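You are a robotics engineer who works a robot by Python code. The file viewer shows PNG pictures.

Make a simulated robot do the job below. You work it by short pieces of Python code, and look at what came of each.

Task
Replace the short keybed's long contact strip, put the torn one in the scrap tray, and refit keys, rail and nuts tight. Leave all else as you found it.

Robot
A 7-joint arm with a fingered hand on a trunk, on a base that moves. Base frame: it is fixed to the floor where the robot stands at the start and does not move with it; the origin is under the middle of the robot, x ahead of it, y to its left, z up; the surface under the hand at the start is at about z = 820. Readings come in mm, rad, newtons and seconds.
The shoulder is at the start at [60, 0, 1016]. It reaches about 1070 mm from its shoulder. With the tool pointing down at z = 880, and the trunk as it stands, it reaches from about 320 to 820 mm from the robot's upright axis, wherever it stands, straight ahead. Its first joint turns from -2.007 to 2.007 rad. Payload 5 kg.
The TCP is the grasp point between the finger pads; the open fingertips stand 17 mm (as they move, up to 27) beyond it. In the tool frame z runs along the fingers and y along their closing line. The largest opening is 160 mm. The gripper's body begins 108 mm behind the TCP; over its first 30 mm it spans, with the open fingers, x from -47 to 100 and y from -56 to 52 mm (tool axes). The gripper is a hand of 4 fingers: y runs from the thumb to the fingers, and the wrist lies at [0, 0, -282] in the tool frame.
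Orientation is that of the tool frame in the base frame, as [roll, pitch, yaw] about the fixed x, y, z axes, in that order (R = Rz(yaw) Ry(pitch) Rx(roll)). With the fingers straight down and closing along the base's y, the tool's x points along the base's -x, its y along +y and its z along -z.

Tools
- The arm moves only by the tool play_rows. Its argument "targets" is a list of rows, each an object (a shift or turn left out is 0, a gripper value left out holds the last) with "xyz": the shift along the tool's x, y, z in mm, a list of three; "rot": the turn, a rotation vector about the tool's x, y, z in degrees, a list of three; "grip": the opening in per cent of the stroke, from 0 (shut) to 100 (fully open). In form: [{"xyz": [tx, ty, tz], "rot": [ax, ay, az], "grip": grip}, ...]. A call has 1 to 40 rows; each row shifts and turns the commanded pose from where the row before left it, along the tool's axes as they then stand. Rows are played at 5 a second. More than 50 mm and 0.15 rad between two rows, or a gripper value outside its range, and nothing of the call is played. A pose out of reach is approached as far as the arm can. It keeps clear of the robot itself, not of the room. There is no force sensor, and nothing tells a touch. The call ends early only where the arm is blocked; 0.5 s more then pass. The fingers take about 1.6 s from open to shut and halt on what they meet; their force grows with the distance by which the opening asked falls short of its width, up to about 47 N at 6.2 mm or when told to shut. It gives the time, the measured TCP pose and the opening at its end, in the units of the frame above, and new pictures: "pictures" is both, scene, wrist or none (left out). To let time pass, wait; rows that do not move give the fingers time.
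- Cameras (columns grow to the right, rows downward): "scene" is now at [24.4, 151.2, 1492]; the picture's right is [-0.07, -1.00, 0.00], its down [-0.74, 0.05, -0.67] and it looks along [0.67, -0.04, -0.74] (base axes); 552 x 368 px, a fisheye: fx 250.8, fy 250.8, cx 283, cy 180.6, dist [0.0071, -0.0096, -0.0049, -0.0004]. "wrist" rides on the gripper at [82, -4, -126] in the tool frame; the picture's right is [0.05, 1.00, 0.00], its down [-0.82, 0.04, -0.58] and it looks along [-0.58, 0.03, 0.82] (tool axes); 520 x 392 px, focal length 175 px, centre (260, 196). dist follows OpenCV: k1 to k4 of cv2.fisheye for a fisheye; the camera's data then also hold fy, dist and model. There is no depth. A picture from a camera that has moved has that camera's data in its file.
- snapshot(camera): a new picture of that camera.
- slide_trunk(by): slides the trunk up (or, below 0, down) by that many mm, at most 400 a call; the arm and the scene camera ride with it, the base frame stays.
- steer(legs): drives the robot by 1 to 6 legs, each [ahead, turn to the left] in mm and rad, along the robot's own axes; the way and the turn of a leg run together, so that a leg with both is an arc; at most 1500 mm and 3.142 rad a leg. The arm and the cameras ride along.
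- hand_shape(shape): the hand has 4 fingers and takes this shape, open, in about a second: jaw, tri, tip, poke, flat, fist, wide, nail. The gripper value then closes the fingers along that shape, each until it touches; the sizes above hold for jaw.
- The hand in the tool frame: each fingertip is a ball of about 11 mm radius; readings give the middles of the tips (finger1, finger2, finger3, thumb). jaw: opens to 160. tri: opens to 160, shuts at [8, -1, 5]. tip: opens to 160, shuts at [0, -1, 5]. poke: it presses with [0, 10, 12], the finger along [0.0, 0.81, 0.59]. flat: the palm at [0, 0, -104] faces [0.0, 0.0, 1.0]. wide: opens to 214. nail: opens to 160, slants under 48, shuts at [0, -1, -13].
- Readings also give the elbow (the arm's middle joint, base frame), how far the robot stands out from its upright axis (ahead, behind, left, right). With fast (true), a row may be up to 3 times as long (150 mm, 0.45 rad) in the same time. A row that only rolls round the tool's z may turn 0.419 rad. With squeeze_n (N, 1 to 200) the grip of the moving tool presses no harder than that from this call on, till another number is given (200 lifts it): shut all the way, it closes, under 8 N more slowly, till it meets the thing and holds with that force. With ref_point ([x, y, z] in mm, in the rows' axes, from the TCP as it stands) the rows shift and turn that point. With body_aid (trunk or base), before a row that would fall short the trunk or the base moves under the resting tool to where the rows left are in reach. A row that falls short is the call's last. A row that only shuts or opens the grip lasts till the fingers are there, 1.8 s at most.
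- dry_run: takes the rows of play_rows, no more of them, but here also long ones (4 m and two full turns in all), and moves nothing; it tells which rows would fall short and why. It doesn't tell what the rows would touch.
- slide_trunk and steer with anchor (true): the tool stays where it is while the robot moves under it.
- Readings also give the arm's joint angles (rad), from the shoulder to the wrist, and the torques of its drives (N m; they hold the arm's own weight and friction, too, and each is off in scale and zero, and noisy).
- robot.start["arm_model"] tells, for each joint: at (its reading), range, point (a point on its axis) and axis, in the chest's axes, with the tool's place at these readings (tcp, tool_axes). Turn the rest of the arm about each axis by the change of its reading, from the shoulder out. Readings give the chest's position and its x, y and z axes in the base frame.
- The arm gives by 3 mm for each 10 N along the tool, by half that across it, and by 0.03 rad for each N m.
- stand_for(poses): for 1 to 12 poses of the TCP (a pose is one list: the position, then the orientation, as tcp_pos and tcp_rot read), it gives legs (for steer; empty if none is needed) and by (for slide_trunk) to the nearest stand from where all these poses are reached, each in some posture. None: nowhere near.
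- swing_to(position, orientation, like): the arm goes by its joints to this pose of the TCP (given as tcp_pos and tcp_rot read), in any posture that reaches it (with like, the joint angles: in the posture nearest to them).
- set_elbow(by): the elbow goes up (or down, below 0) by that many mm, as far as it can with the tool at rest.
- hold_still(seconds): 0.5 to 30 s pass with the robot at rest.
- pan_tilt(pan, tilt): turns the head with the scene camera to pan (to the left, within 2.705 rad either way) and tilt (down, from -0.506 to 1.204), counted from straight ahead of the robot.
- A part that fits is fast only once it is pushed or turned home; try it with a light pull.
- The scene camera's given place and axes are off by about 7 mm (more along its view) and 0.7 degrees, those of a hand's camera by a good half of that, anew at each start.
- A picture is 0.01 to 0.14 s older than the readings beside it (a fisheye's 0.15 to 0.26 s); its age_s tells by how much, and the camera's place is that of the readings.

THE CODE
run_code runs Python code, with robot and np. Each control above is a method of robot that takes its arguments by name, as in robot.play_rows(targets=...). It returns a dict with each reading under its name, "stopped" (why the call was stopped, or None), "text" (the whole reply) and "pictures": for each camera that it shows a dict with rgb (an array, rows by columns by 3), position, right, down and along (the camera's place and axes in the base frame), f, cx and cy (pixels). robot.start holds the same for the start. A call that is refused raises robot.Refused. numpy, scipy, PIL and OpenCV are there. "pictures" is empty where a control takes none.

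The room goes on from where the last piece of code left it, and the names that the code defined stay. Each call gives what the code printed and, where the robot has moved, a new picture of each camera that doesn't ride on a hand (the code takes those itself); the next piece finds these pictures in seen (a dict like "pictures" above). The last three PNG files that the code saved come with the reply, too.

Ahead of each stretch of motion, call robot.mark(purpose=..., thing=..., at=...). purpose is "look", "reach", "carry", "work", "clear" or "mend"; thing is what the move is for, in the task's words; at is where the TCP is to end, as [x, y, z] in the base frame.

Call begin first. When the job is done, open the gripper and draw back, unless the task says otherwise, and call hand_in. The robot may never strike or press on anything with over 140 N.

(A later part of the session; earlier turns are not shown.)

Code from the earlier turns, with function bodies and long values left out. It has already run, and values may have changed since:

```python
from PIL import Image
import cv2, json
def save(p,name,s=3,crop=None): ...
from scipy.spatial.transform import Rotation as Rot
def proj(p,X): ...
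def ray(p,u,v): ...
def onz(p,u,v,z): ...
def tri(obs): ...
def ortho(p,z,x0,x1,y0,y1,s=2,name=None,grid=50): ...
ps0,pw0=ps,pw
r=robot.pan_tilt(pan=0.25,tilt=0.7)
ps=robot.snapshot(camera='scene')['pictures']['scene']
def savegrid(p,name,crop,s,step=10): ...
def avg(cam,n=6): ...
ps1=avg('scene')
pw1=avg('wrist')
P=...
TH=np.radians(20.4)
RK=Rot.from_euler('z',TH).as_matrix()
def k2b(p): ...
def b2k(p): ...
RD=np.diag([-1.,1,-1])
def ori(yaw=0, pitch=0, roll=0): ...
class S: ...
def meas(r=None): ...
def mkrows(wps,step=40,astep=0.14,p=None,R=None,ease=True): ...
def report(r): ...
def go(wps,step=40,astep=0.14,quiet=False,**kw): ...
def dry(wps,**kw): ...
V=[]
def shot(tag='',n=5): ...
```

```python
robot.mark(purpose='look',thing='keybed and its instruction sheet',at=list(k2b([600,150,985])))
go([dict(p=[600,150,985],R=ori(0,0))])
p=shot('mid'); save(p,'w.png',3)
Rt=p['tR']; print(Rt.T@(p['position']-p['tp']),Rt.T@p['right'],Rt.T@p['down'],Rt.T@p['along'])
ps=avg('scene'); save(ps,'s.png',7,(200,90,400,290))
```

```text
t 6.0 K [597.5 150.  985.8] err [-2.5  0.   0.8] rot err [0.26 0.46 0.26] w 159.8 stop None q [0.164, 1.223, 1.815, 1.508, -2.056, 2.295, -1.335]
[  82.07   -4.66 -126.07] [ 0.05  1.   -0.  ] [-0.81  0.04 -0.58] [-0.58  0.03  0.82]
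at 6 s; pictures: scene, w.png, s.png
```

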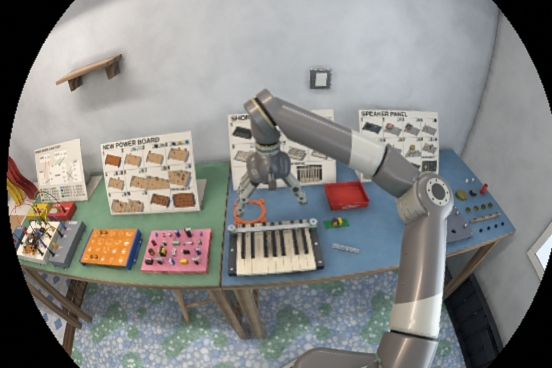

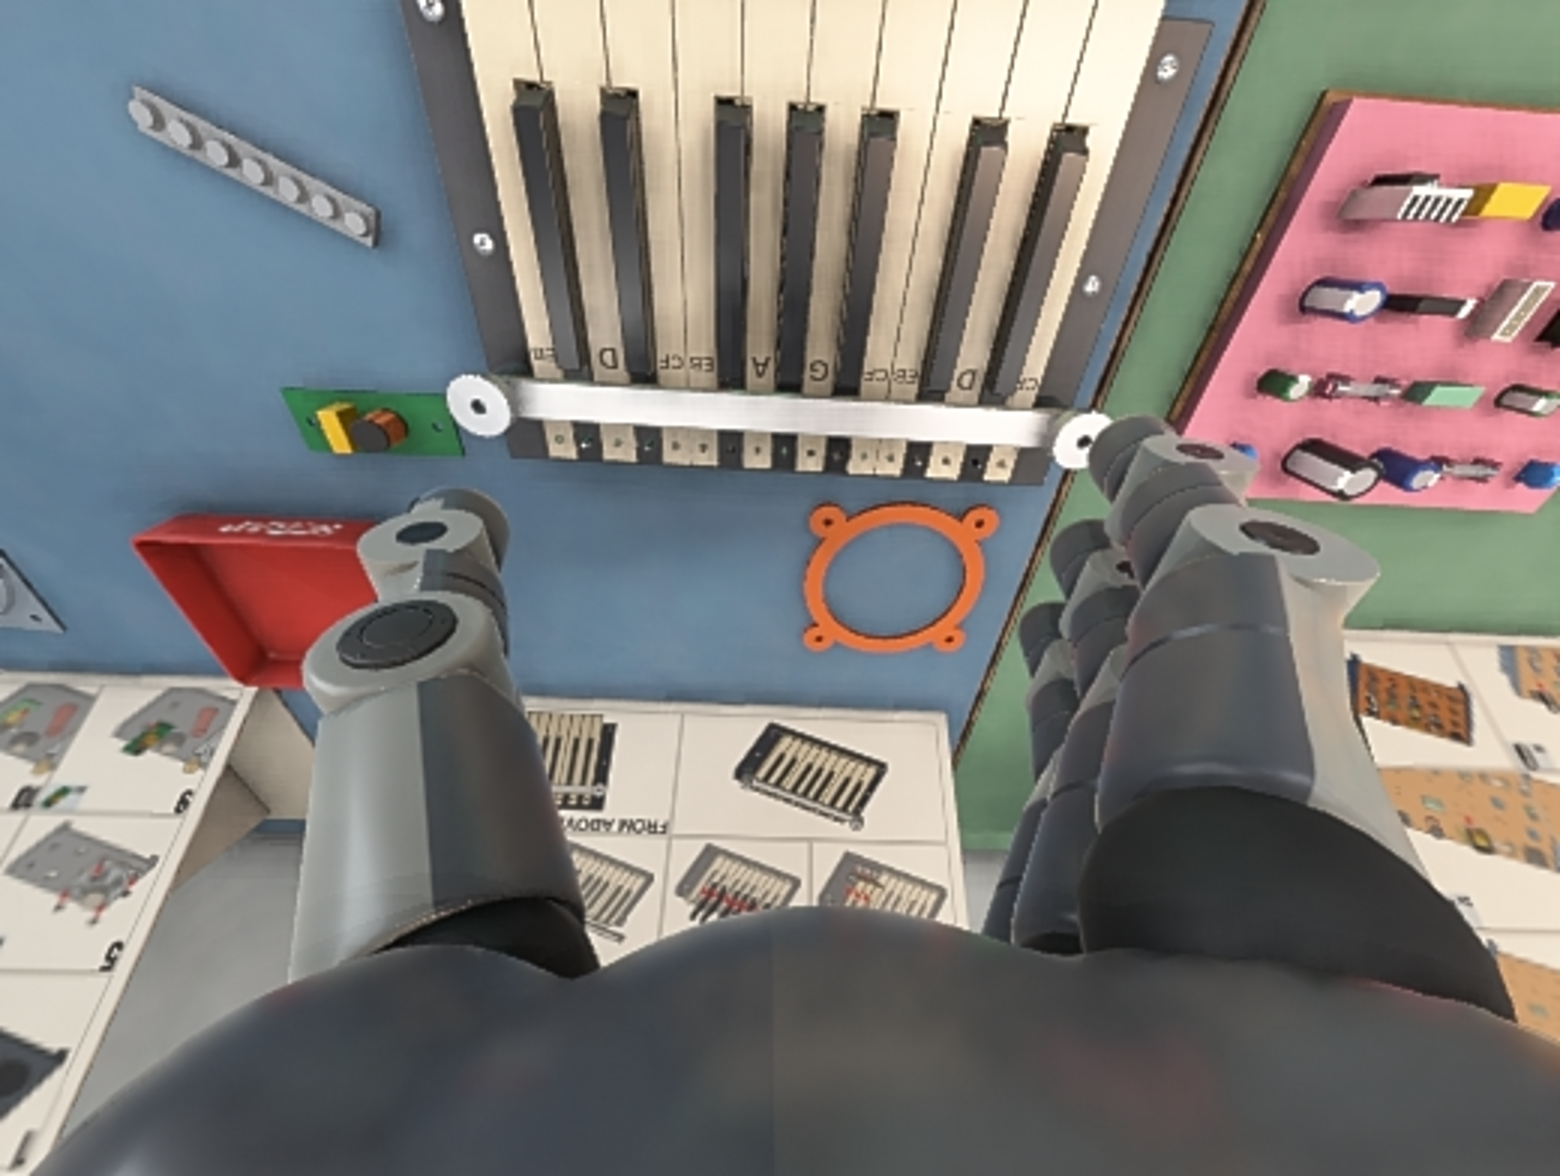

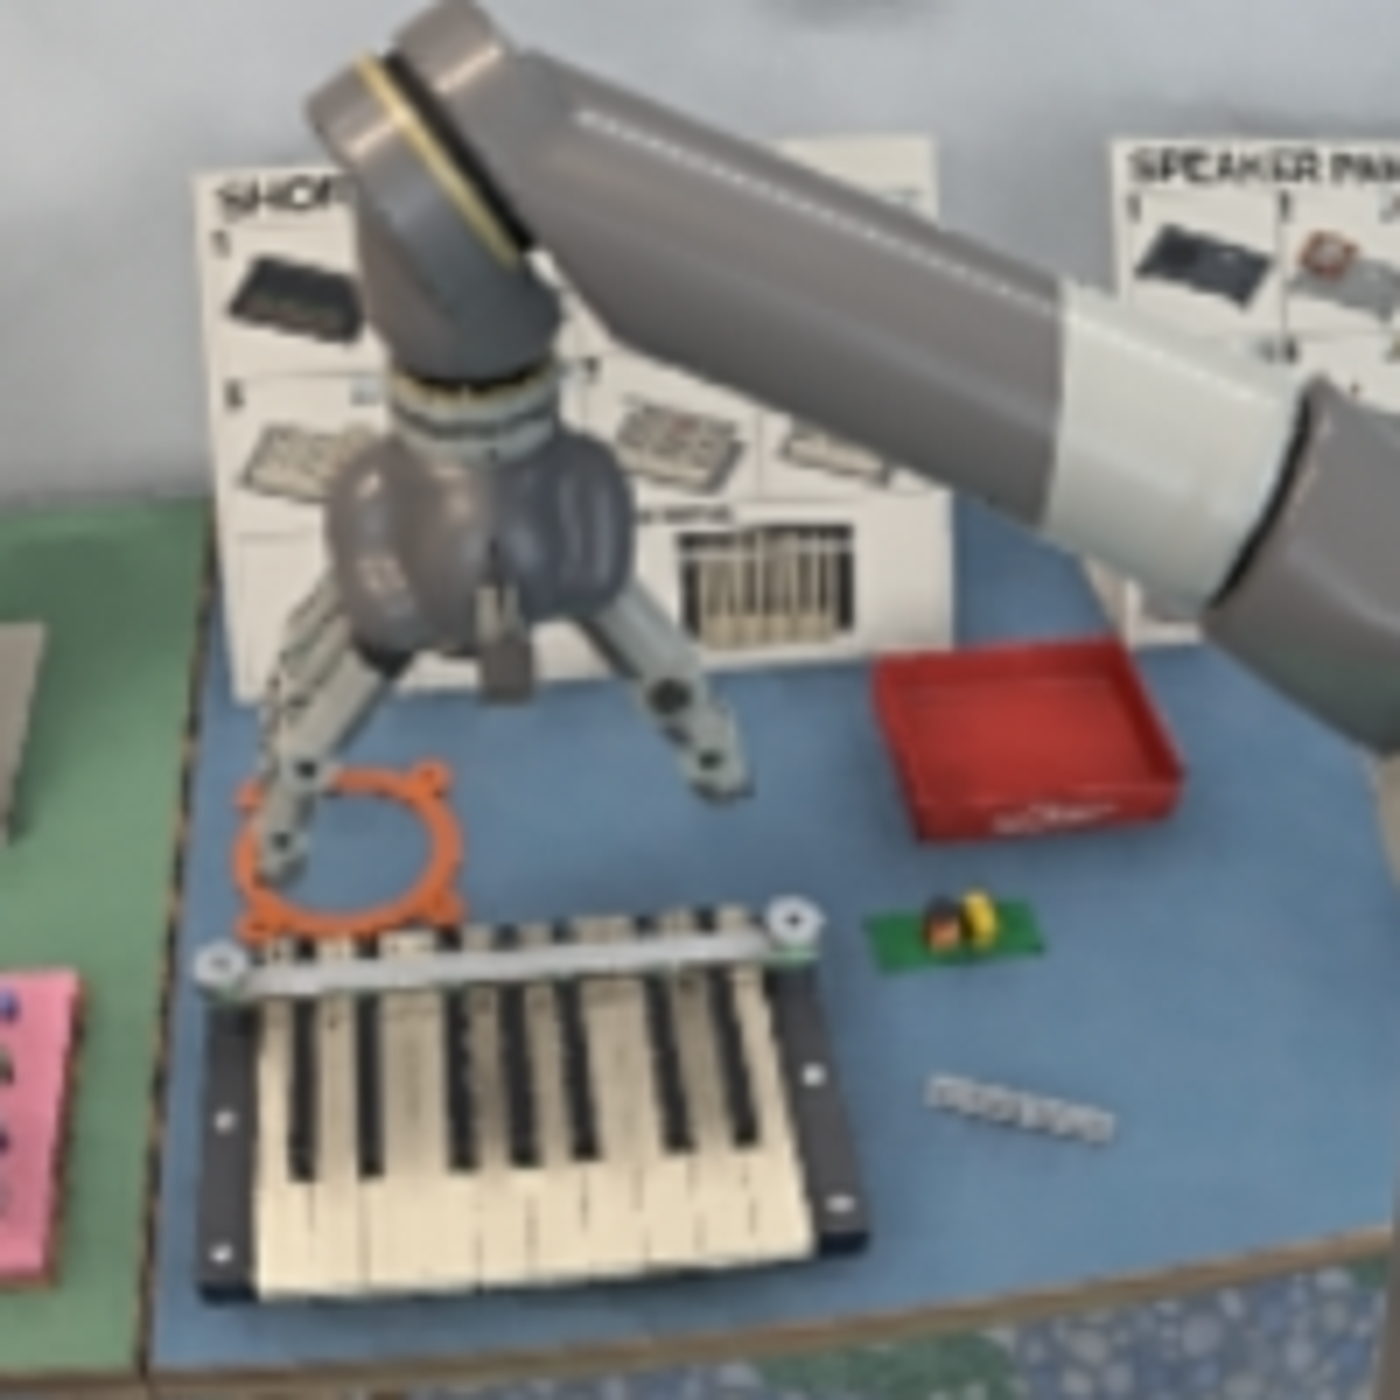

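```python
robot.mark(purpose='look',thing='keybed instruction sheet',at=list(k2b([790,125,1020])))
go([dict(p=[790,125,1020],R=ori(0,36))])
p=shot('sheet',8); 
im=Image.fromarray(p['rgb']).rotate(180); im.resize((1560,1176),Image.BICUBIC).save('w.png')
```

```text
t 7.5 K [ 789.1  124.6 1019.3] err [-0.9 -0.4 -0.7] rot err [ 0.12  0.3  -0.17] w 159.8 stop None q [0.169, 1.309, 1.843, 1.473, -2.424, 1.827, -1.183]
at 7 s; pictures: scene, w.png
```

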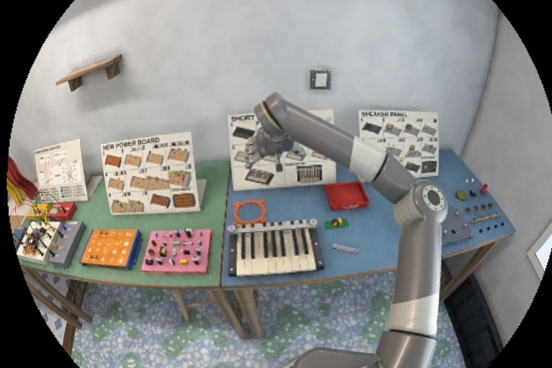

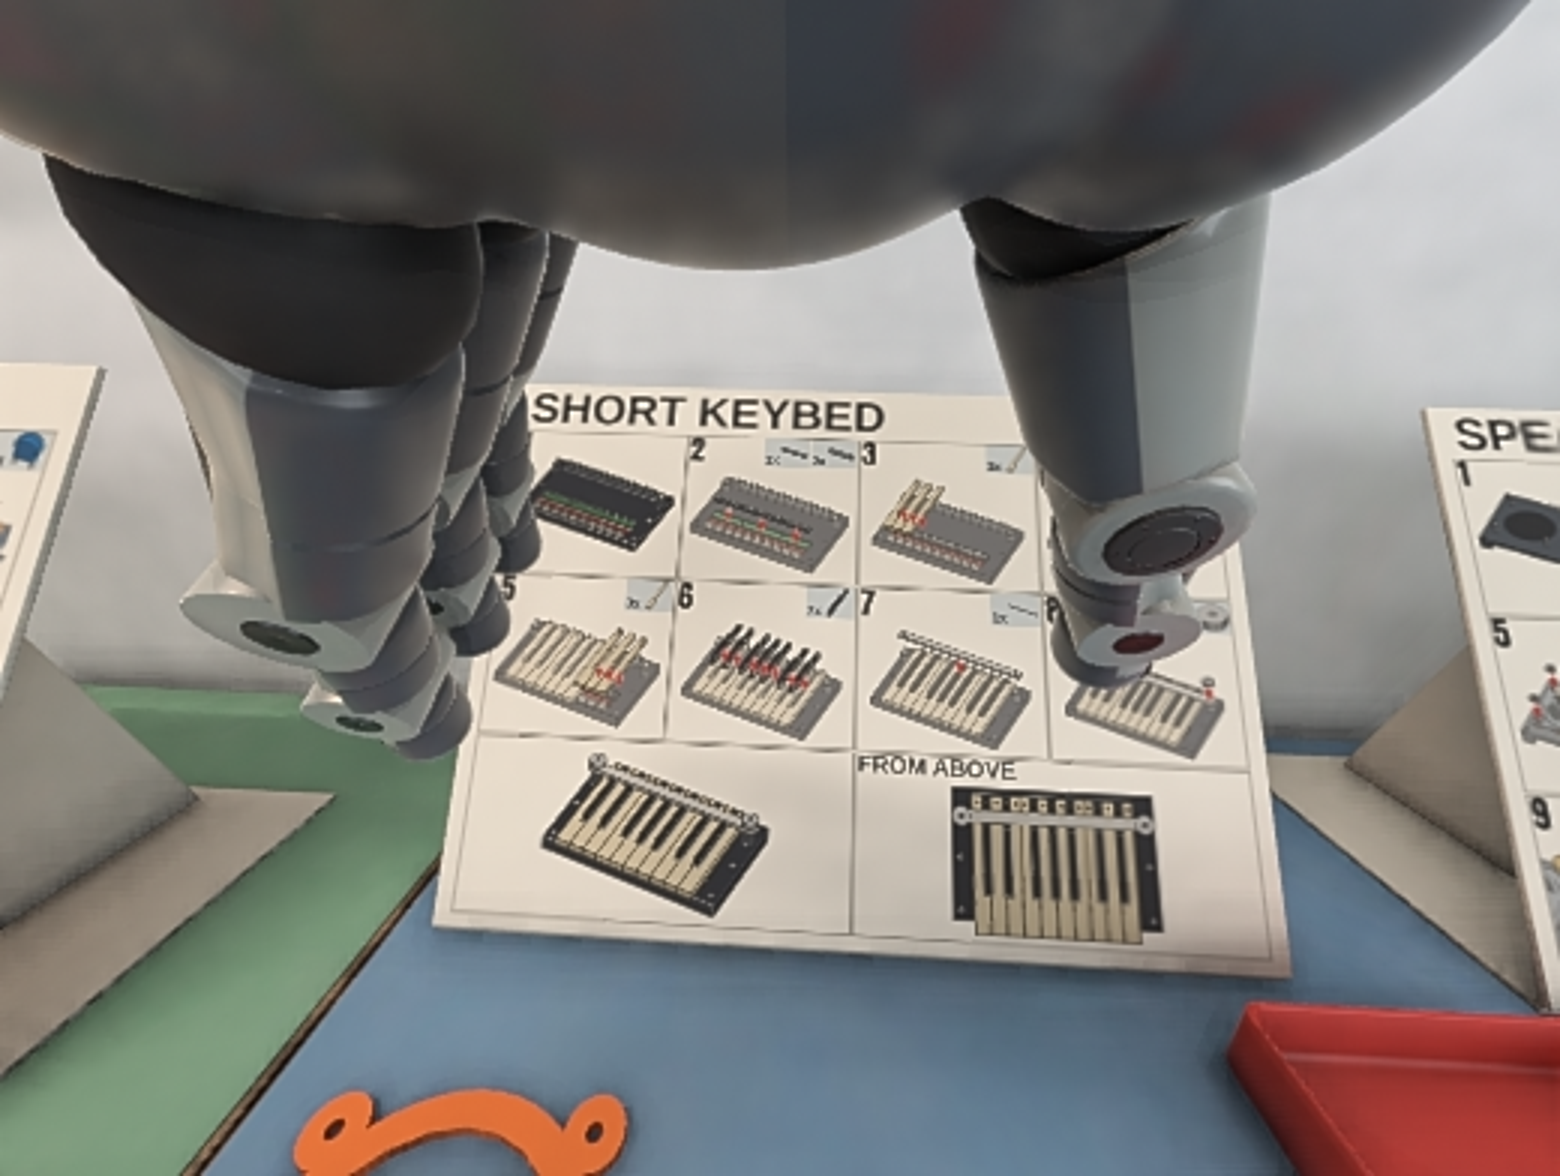

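```python
p=shot('sheet2',20); V.pop(-2)
im=Image.fromarray(p['rgb']).rotate(180)
im.crop((170,140,350,198)).resize((180*10,58*10),Image.LANCZOS).save('a.png')
im.crop((155,188,420,258)).resize((265*7,70*7),Image.LANCZOS).save('b.png')
im.crop((170,245,400,320)).resize((230*8,75*8),Image.LANCZOS).save('c.png')
```

```text
at 7 s; pictures: a.png, b.png, c.png
```

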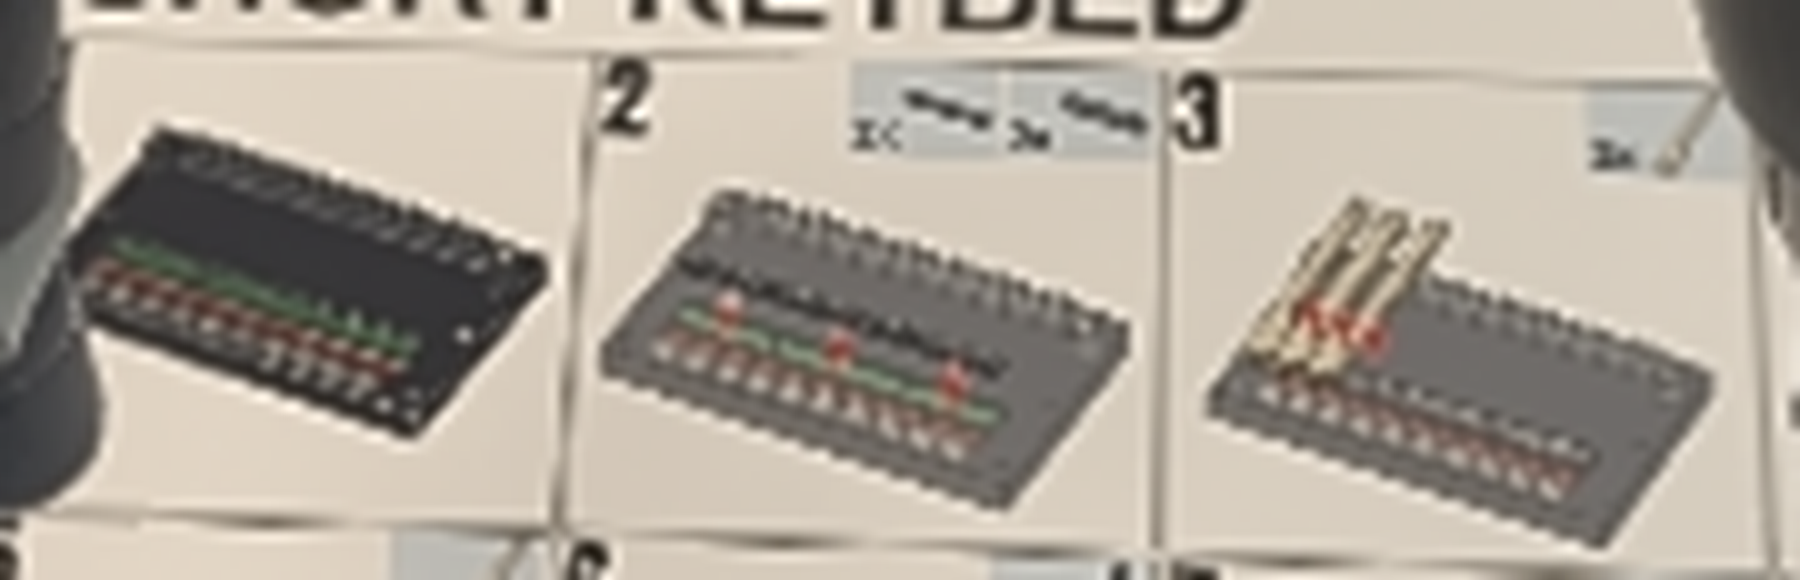

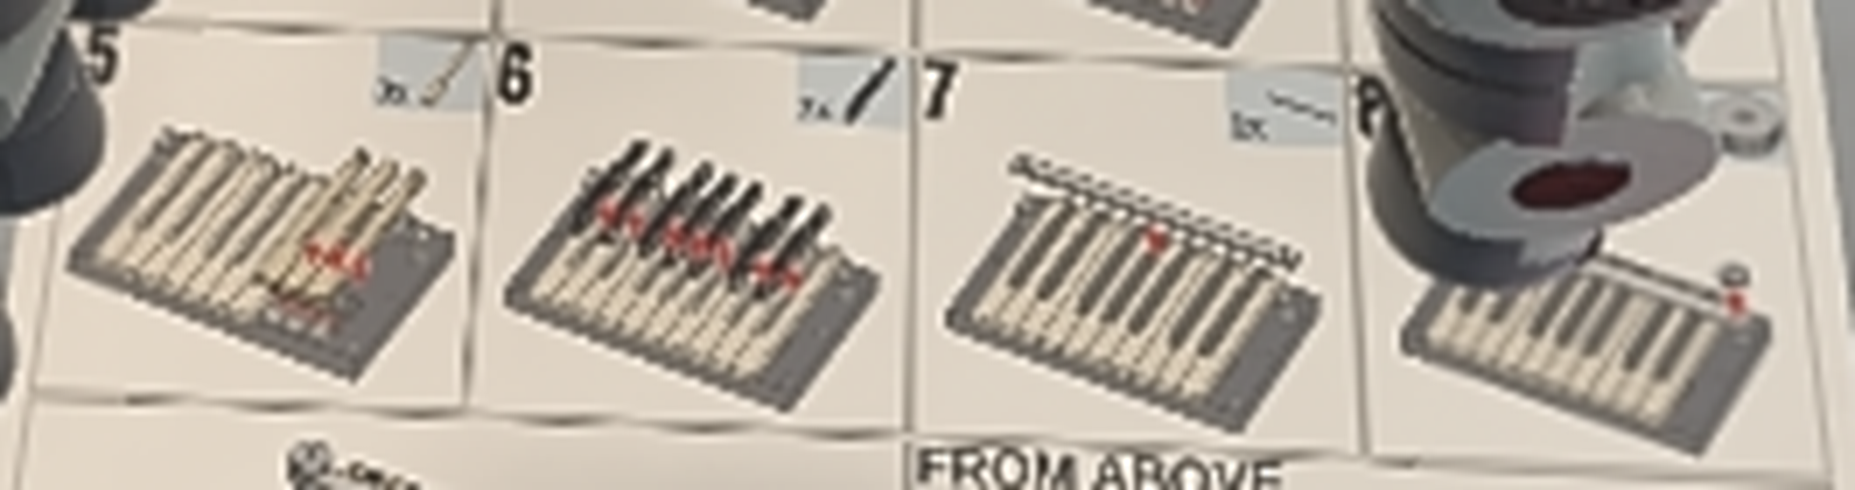

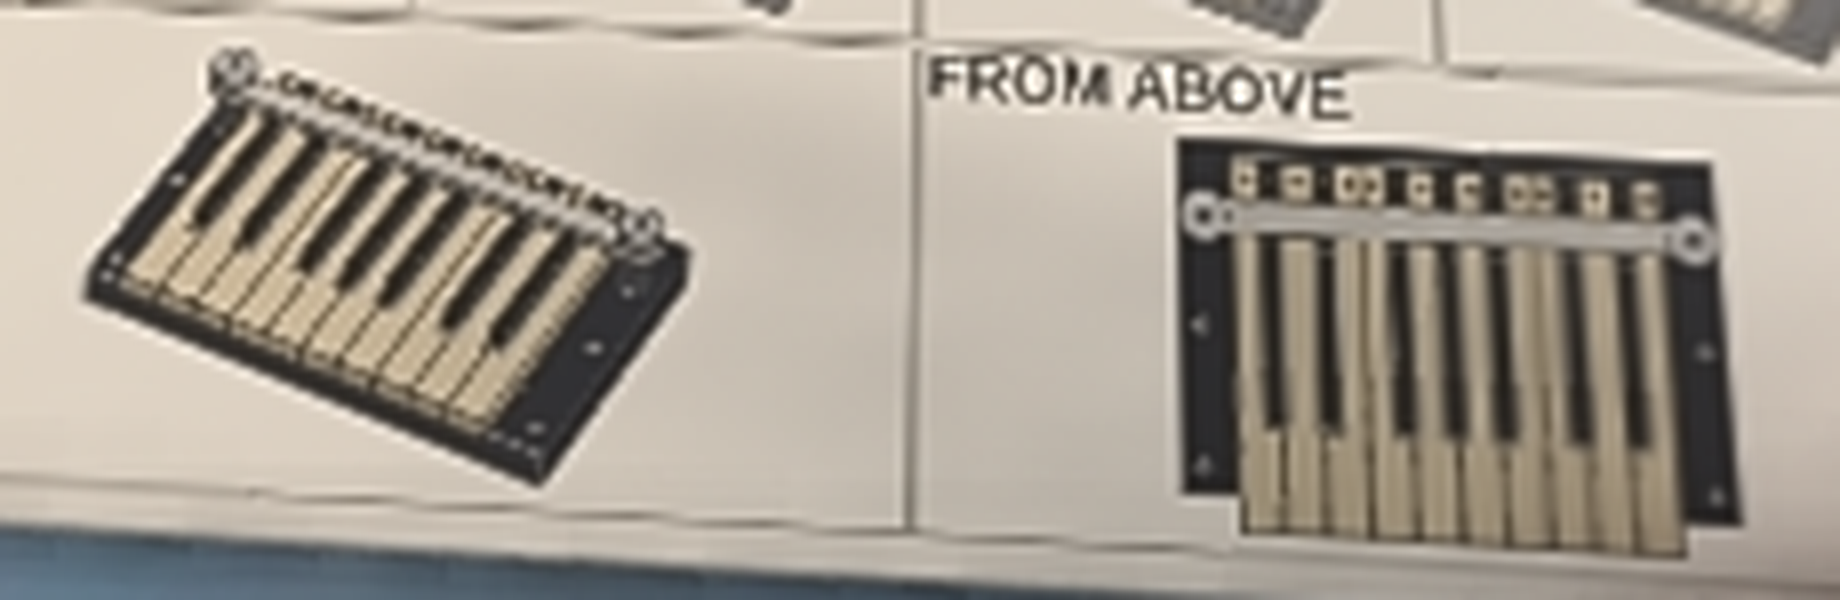

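```python
print([v['tag'] for v in V])
savegrid(V[1],'a.png',(130,0,270,170),8); savegrid(V[1],'b.png',(260,0,410,225),6)
```

```text
['start', 'mid', 'sheet2']
at 7 s; pictures: a.png, b.png
```

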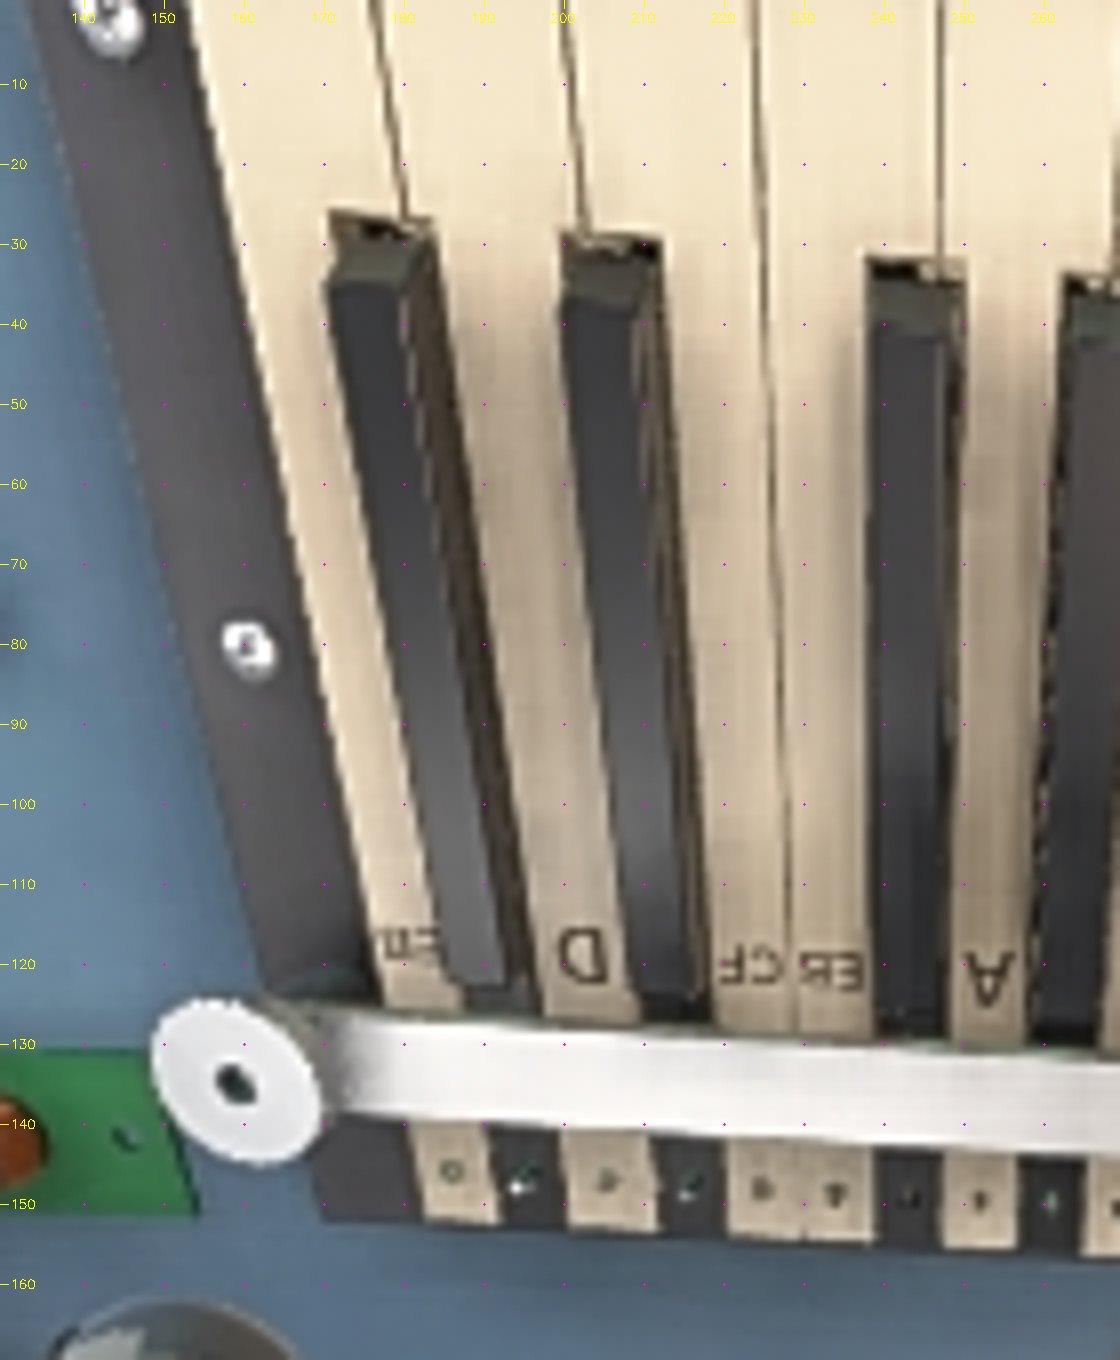

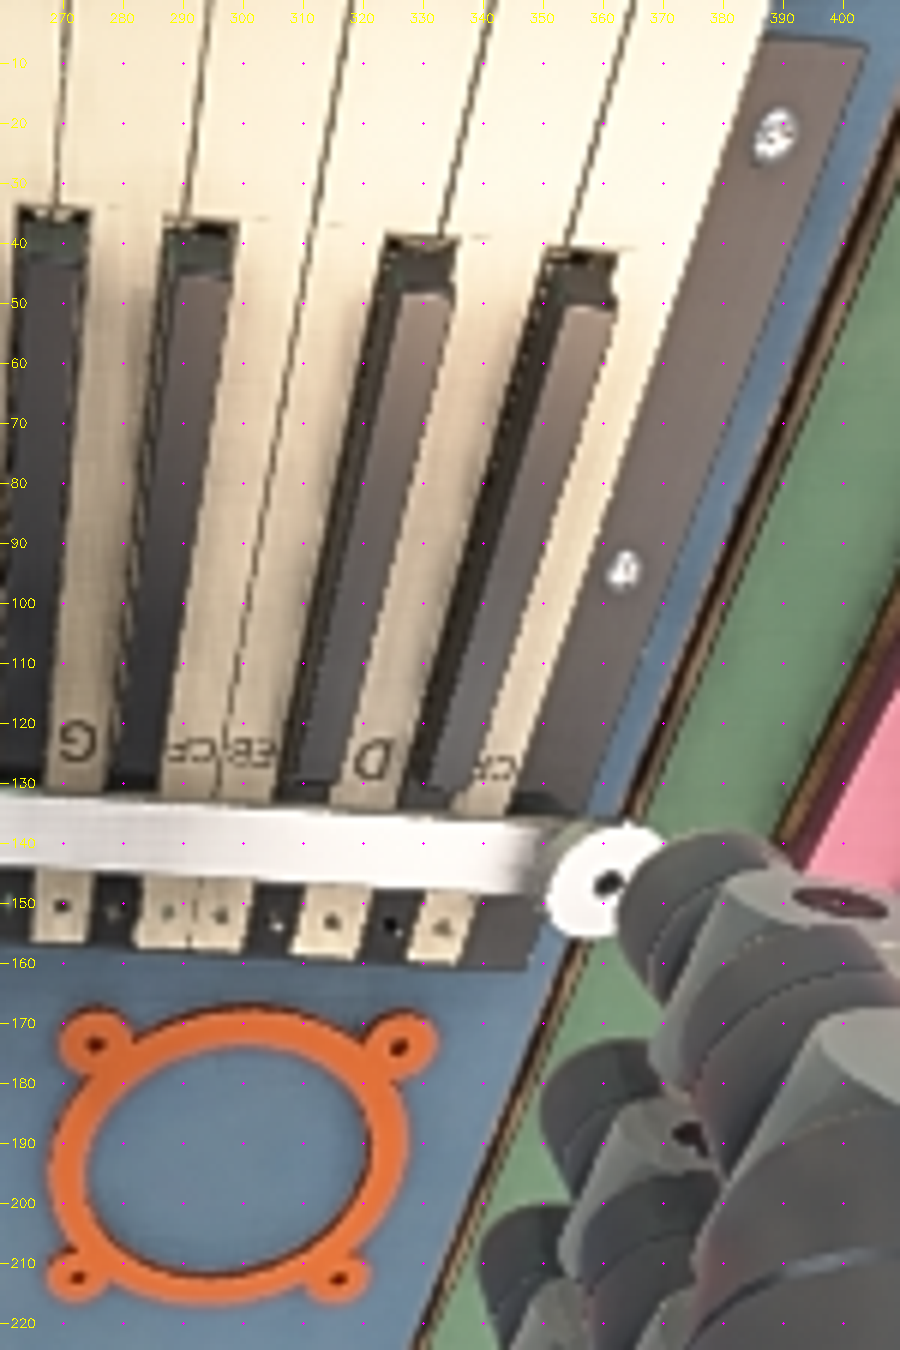

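```python
from scipy.optimize import least_squares
pw1['tag']='start'; pw1['tp'],pw1['tR']=pw0['tp'],pw0['tR']; pw1['tips']=pw0['tips']; V[0]=pw1
def blob(p,u,v,r=3,dark=True):
    g=p['rgb'].astype(float).mean(2)
    for it in range(3):
        U,W=np.meshgrid(np.arange(int(round(u))-r-1,int(round(u))+r+2),np.arange(int(round(v))-r-1,int(round(v))+r+2))
        ok=(U>=0)&(U<g.shape[1])&(W>=0)&(W<g.shape[0])&(np.hypot(U-u,W-v)<=r)
        U,W=U[ok],W[ok]; a=g[W,U]; a=-a if dark else a
        w=np.clip(a-(np.percentile(a,30)*0.7+0.3*a.max()),0,None); u,v=(U*w).sum()/w.sum(),(W*w).sum()/w.sum()
    return u,v
OBS=[]
def ob(i,name,u,v,r=0,dark=True,sig=0.4):
    if i<0: i+=len(V)
    if r: u,v=blob(V[i],u,v,r,dark)
    OBS[:]=[o for o in OBS if not(o[0]==i and o[1]==name)]
    OBS.append((i,name,u,v,sig))
for n,u,v in [('nutL',287.2,183.7),('r1',251.3,206.1),('r2',288,196.3),('r3',296.7,222.7),('r4',263.6,231)]: ob(0,n,u,v,2)
for n,u,v in [('scrFL',269,107.8),('scrML',279,147.3),('scrFR',135,152.8)]: ob(0,n,u,v)
for n,u,v in [('nutL',361,146.6),('nutR',159,135),('r1',275.6,173.5),('r2',326,173.9),('r3',316,212.6),('r4',272.5,212.5)]: ob(1,n,u,v,3)
for n,u,v in [('scrFL',388.6,21.8),('scrML',363.4,94.5),('scrMR',160.5,80.6),('scrFR',143.5,2.5)]: ob(1,n,u,v)
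for n,u,v in [('r3',407.8,15.2),('r4',321.5,14.5)]: ob(2,n,u,v,4)
CAL=np.zeros(7); DV={}
def corr(p,cal=None,dv=None):
    cal=CAL if cal is None else cal
    M=np.stack([p['right'],p['down'],p['along']],1); U_,_,Vt=np.linalg.svd(M); M=U_@Vt
    q=dict(p); q['position']=p['position']+M@cal[:3]; rv=cal[3:6].copy()
    if dv is not None: q['position']=q['position']+dv[:3]; rv=rv+dv[3:]
    M2=M@Rot.from_rotvec(rv).as_matrix(); q['right'],q['down'],q['along']=M2.T; q['f']=p['f']*(1+cal[6]); return q
def C(i):
    if i<0: i+=len(V)
    return corr(V[i],CAL,DV.get(i))
PT={}
def ba(verbose=True,sp=0.4,sr=0.0012):
    global CAL
    names=sorted({o[1] for o in OBS if sum(q[1]==o[1] for q in OBS)>=2}); obs=[o for o in OBS if o[1] in names]
    views=sorted({o[0] for o in obs})
    X0=np.array([tri([(C(i),u,v) for i,n_,u,v,s in obs if n_==n])[0] for n in names])
    x0=np.r_[CAL,np.zeros(6*len(views)),X0.ravel()]
    byv={i:[o for o in obs if o[0]==i] for i in views}
    def f(x):
        cal=x[:7]; dv=x[7:7+6*len(views)].reshape(-1,6); X=x[7+6*len(views):].reshape(-1,3); res=[]
        for j,i in enumerate(views):
            q=corr(V[i],cal,dv[j]); oo=byv[i]
            res.append(((proj(q,X[[names.index(o[1]) for o in oo]])-np.array([o[2:4] for o in oo]))/np.array([[o[4]] for o in oo])).ravel())
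        res+= [cal[:3]/3,cal[3:6]/0.007,cal[6:]/0.002,(dv[:,:3]/sp).ravel(),(dv[:,3:]/sr).ravel()]
        return np.concatenate(res)
    s=least_squares(f,x0,x_scale='jac',loss='soft_l1',f_scale=2); x=s.x; CAL=x[:7]
    cov=np.linalg.inv(s.jac.T@s.jac); sd=np.sqrt(np.diag(cov))
    for j,i in enumerate(views): DV[i]=x[7+6*j:13+6*j]
    X=x[7+6*len(views):].reshape(-1,3); SD=sd[7+6*len(views):].reshape(-1,3)
    for n,a in zip(names,X): PT[n]=a
    print('cal',CAL[:3].round(2),np.degrees(CAL[3:6]).round(2),CAL[6].round(4),'sd',sd[:3].round(2),np.degrees(sd[3:6]).round(2),'cost',round(s.cost,1),len(obs))
    if verbose:
        for n,a,d in zip(names,X,SD):
            if verbose is True or n in verbose: print(n,b2k(a).round(1),d.round(1),[(i,tuple((proj(C(i),a)-[u,v]).round(1).tolist())) for i,n_,u,v,s_ in obs if n_==n])
ba()
print(b2k(onz(C(1),159,135,PT['nutL'][2])))
```

```text
cal [-1.04  1.11 -0.9 ] [ 0.35 -0.08  0.37] 0.0002 sd [2.61 2.79 1.98] [0.3  0.28 0.32] cost 2.6 18
nutL [588.4 284.2 885.1] [2.4 2.6 3.7] [(0, (0.1, 0.1)), (1, (-0.0, -0.1))]
r1 [667.4 182.5 818.9] [2.8 2.9 5. ] [(0, (-0.0, -0.0)), (1, (0.0, 0.0))]
r2 [663.9 278.  820. ] [2.5 2.8 4.8] [(0, (-0.1, -0.2)), (1, (0.1, 0.2))]
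r3 [759.3 280.8 818.6] [2.4 2.6 5.2] [(0, (0.1, -0.1)), (1, (-0.3, 0.0)), (2, (0.1, 0.0))]
r4 [762.9 185.6 818. ] [2.9 2.9 5.1] [(0, (0.2, 0.2)), (1, (0.0, -0.1)), (2, (-0.1, -0.0))]
scrFL [460.2 287.1 843.2] [2.9 2.9 3.8] [(0, (-0.1, -0.1)), (1, (0.1, 0.1))]
scrFR [457.7  15.8 837.2] [3.  4.5 4.1] [(0, (0.2, 0.0)), (1, (-0.1, -0.0))]
scrML [531.  286.5 842.4] [2.6 2.8 3.9] [(0, (-0.1, -0.1)), (1, (0.0, 0.1))]
[585.54  19.58 885.06]
at 7 s; pictures: none, as the robot has not moved
```

```python
robot.mark(purpose='reach',thing='right nut',at=list(k2b([585.5,20,925])))
r=robot.hand_shape(shape='tip'); S.last=r; print(r['fingertips'],r['width'])
go([dict(p=[585.5,20,925],R=ori(0,0),g=28)])
print(S.last['fingertips'])
p=shot('nutR_hover'); save(p,'w.png',3)
ps=avg('scene'); save(ps,'s.png',7,(220,130,400,290))
```

```text
[[30.0, 121.5, -11.9], [-0.8, 89.9, 5.4], [-30.0, 122.4, -12.1], [-0.2, -93.0, 4.4]] 159.8
t 10.3 K [584.3  19.7 925.2] err [-1.2 -0.3  0.2] rot err [ 0.21 -0.17 -0.2 ] w 60.7 stop None q [0.487, 1.328, 1.822, 1.745, -2.061, 2.203, -1.386]
[[30.2, 124.6, -15.6], [-0.1, 34.6, 5.5], [-29.8, 124.9, -15.3], [-0.3, -49.0, 4.6]]
at 11 s; pictures: scene, w.png, s.png
```

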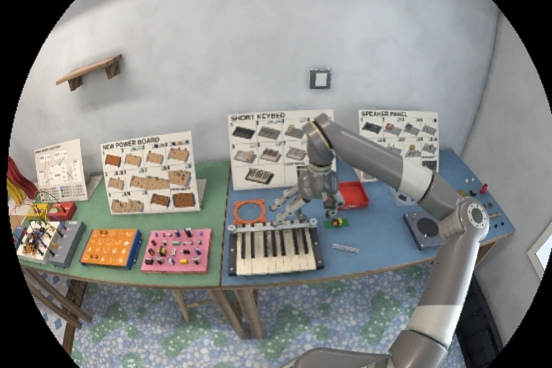

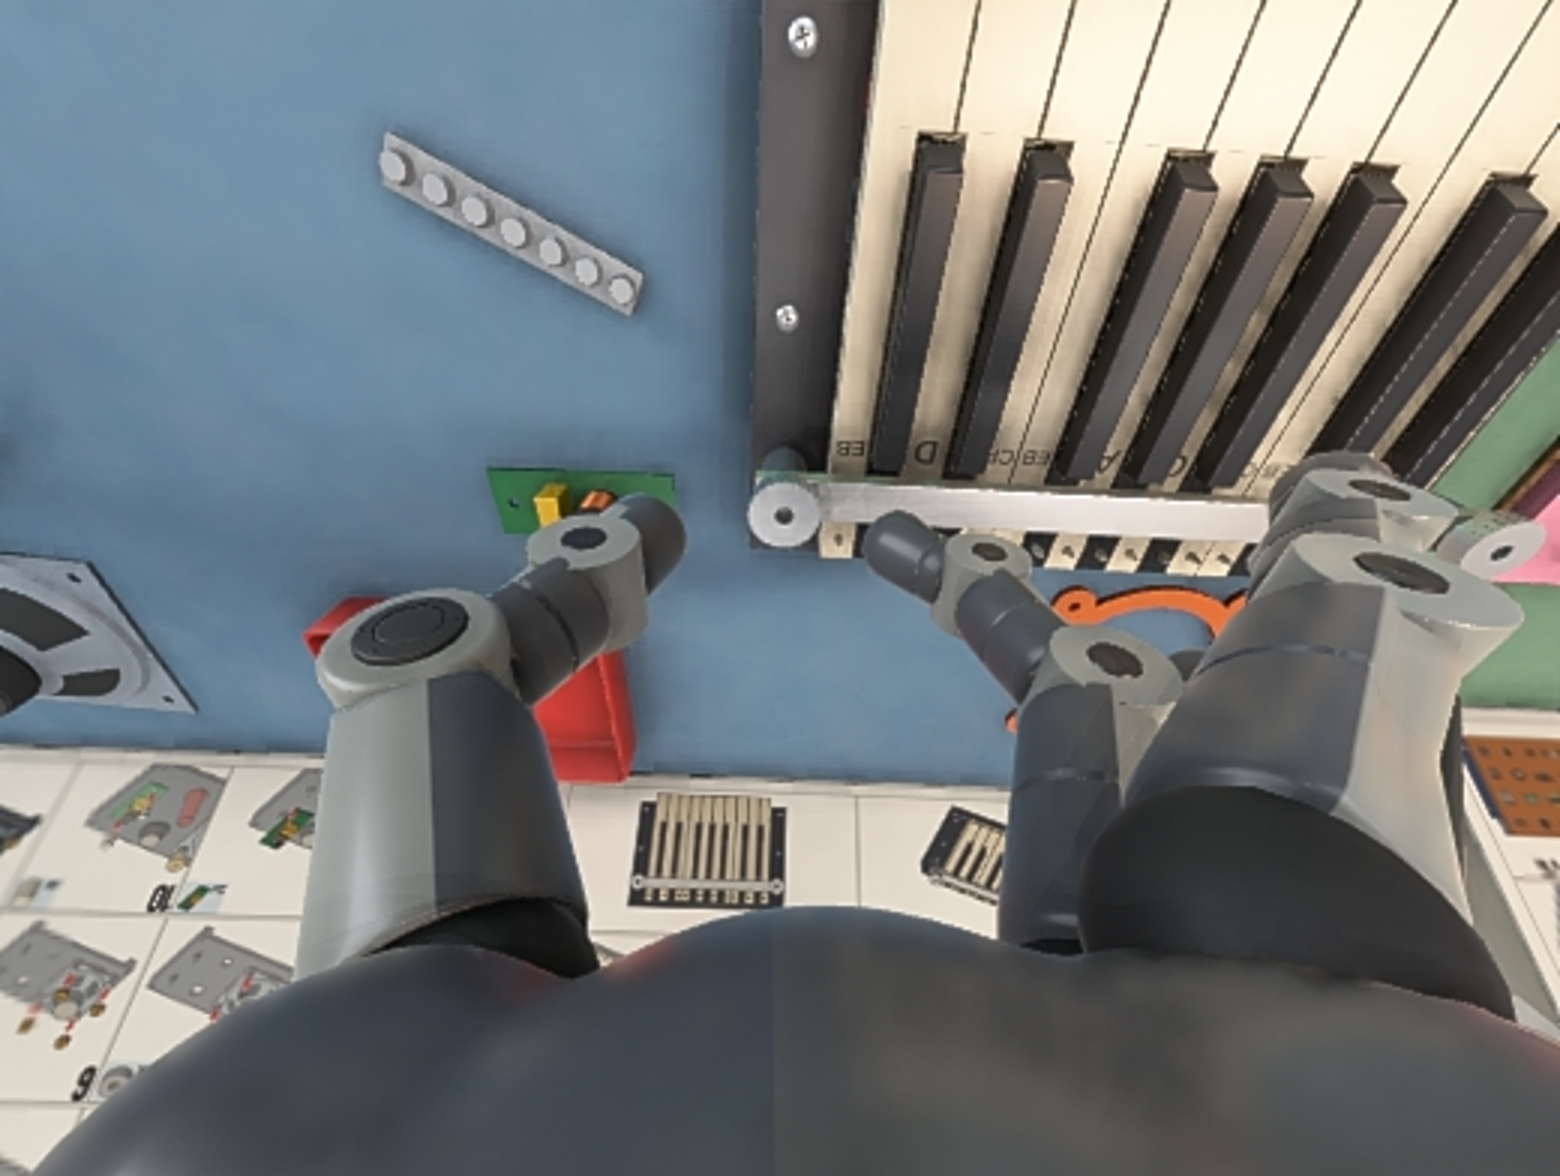

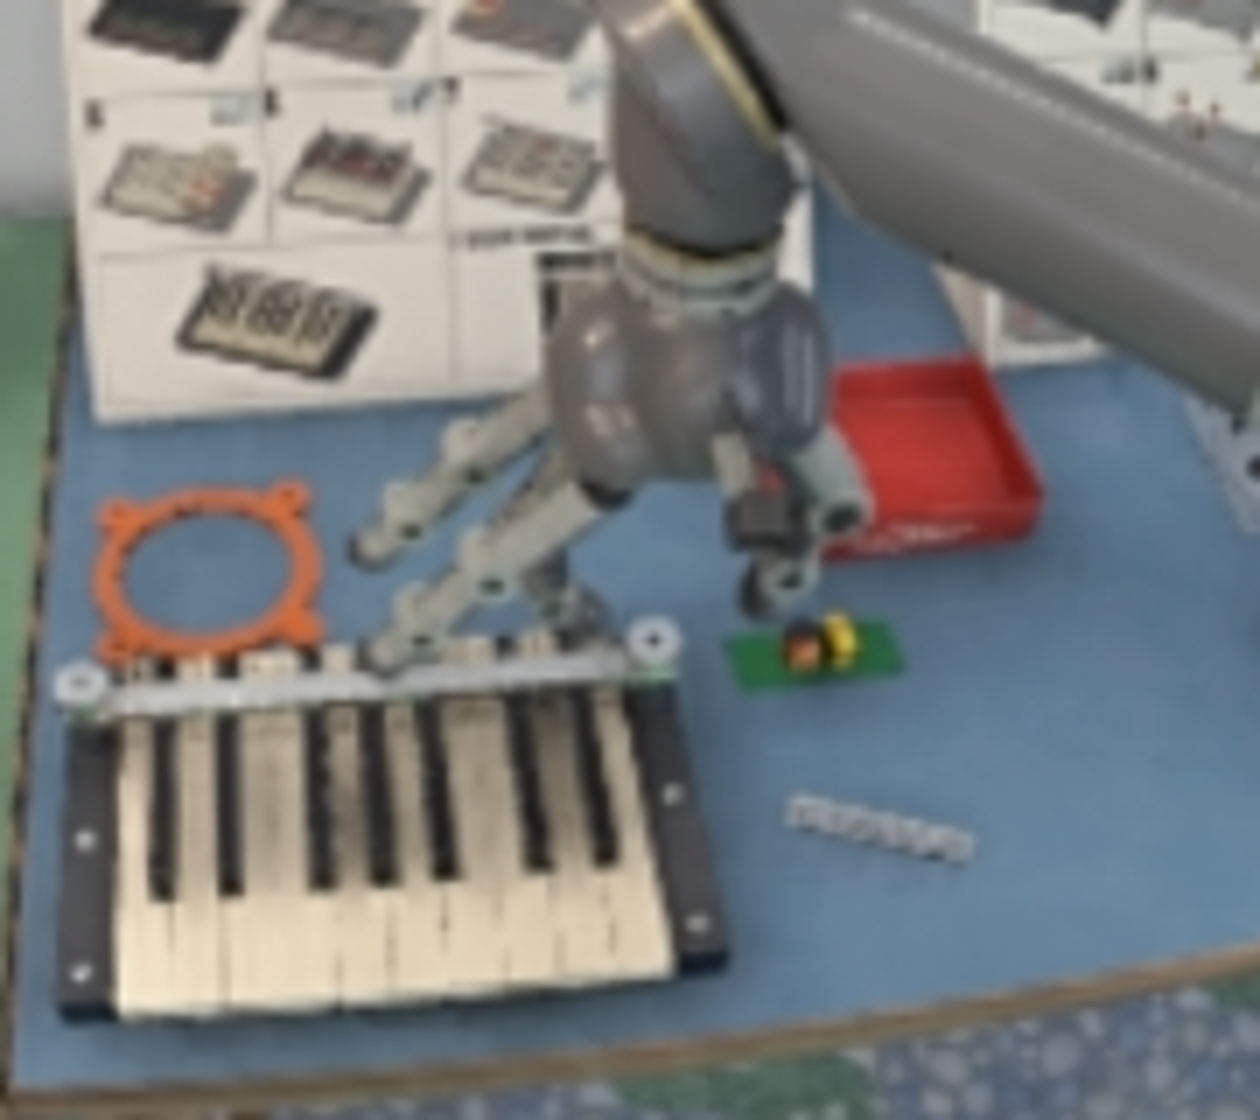

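```python
def still(t=0.5):
    r=robot.hold_still(seconds=t); S.last=r; report(r); return r
r=still(); print(r['fingertips'])
V.pop(); p=shot('nutR_hover',8)
savegrid(p,'a.png',(195,135,320,205),12); savegrid(p,'b.png',(460,150,520,205),16)
for n,u,v in [('nutR',261,171.3),('nutL',500,183.6),('r1',357.5,201.3)]: ob(3,n,u,v,3)
ob(3,'scrFR',267.3,11.3); ob(3,'scrMR',261.7,105)
ba()
```

```text
t 11.1 K [584.7  19.9 925.1] err [-0.8 -0.1  0.1] rot err [-0.21  0.   -0.03] w 42.7 stop None q [0.482, 1.323, 1.817, 1.74, -2.061, 2.204, -1.389]
[[30.2, 121.9, -11.9], [-0.2, 30.9, 5.9], [-30.4, 121.4, -12.0], [-1.0, -33.9, 3.4]]
cal [0.82 2.13 2.28] [ 0.    0.   -0.02] 0.0016 sd [2.36 2.77 1.88] [0.27 0.21 0.23] cost 12.2 25
nutL [592.7 285.1 883.8] [2.3 2.3 2.7] [(0, (0.1, -0.0)), (1, (-0.2, 0.2)), (3, (0.1, -0.1))]
nutR [591.4  21.6 885.7] [2.6 2.6 2.7] [(1, (-0.1, 0.4)), (3, (0.1, -0.3))]
r1 [670.9 184.1 821.3] [2.3 2.5 3. ] [(0, (-0.2, -0.0)), (1, (0.2, 0.0)), (3, (-0.1, 0.0))]
r2 [668.  279.  820.1] [2.5 2.5 4. ] [(0, (-0.1, -0.2)), (1, (0.1, 0.2))]
r3 [764.1 282.5 817.8] [2.3 2.5 4.5] [(0, (0.1, -0.2)), (1, (-0.6, 0.0)), (2, (0.2, 0.1))]
r4 [768.2 187.3 817.5] [2.8 2.5 4.6] [(0, (0.1, 0.0)), (1, (-0.2, -0.1)), (2, (0.1, 0.0))]
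scrFL [465.  286.8 842. ] [2.6 2.5 3.1] [(0, (-0.1, -0.1)), (1, (0.1, 0.1))]
scrFR [464.8  19.7 841.5] [2.7 2.7 2.9] [(0, (0.4, 0.5)), (1, (0.1, -0.3)), (3, (-0.2, 0.0))]
scrML [535.5 286.7 841.7] [2.5 2.4 3.3] [(0, (-0.1, -0.1)), (1, (0.1, 0.1))]
scrMR [534.7  19.2 842.6] [2.6 2.7 3. ] [(1, (-0.1, 0.2)), (3, (0.0, -0.2))]
at 11 s; pictures: scene, a.png, b.png
```

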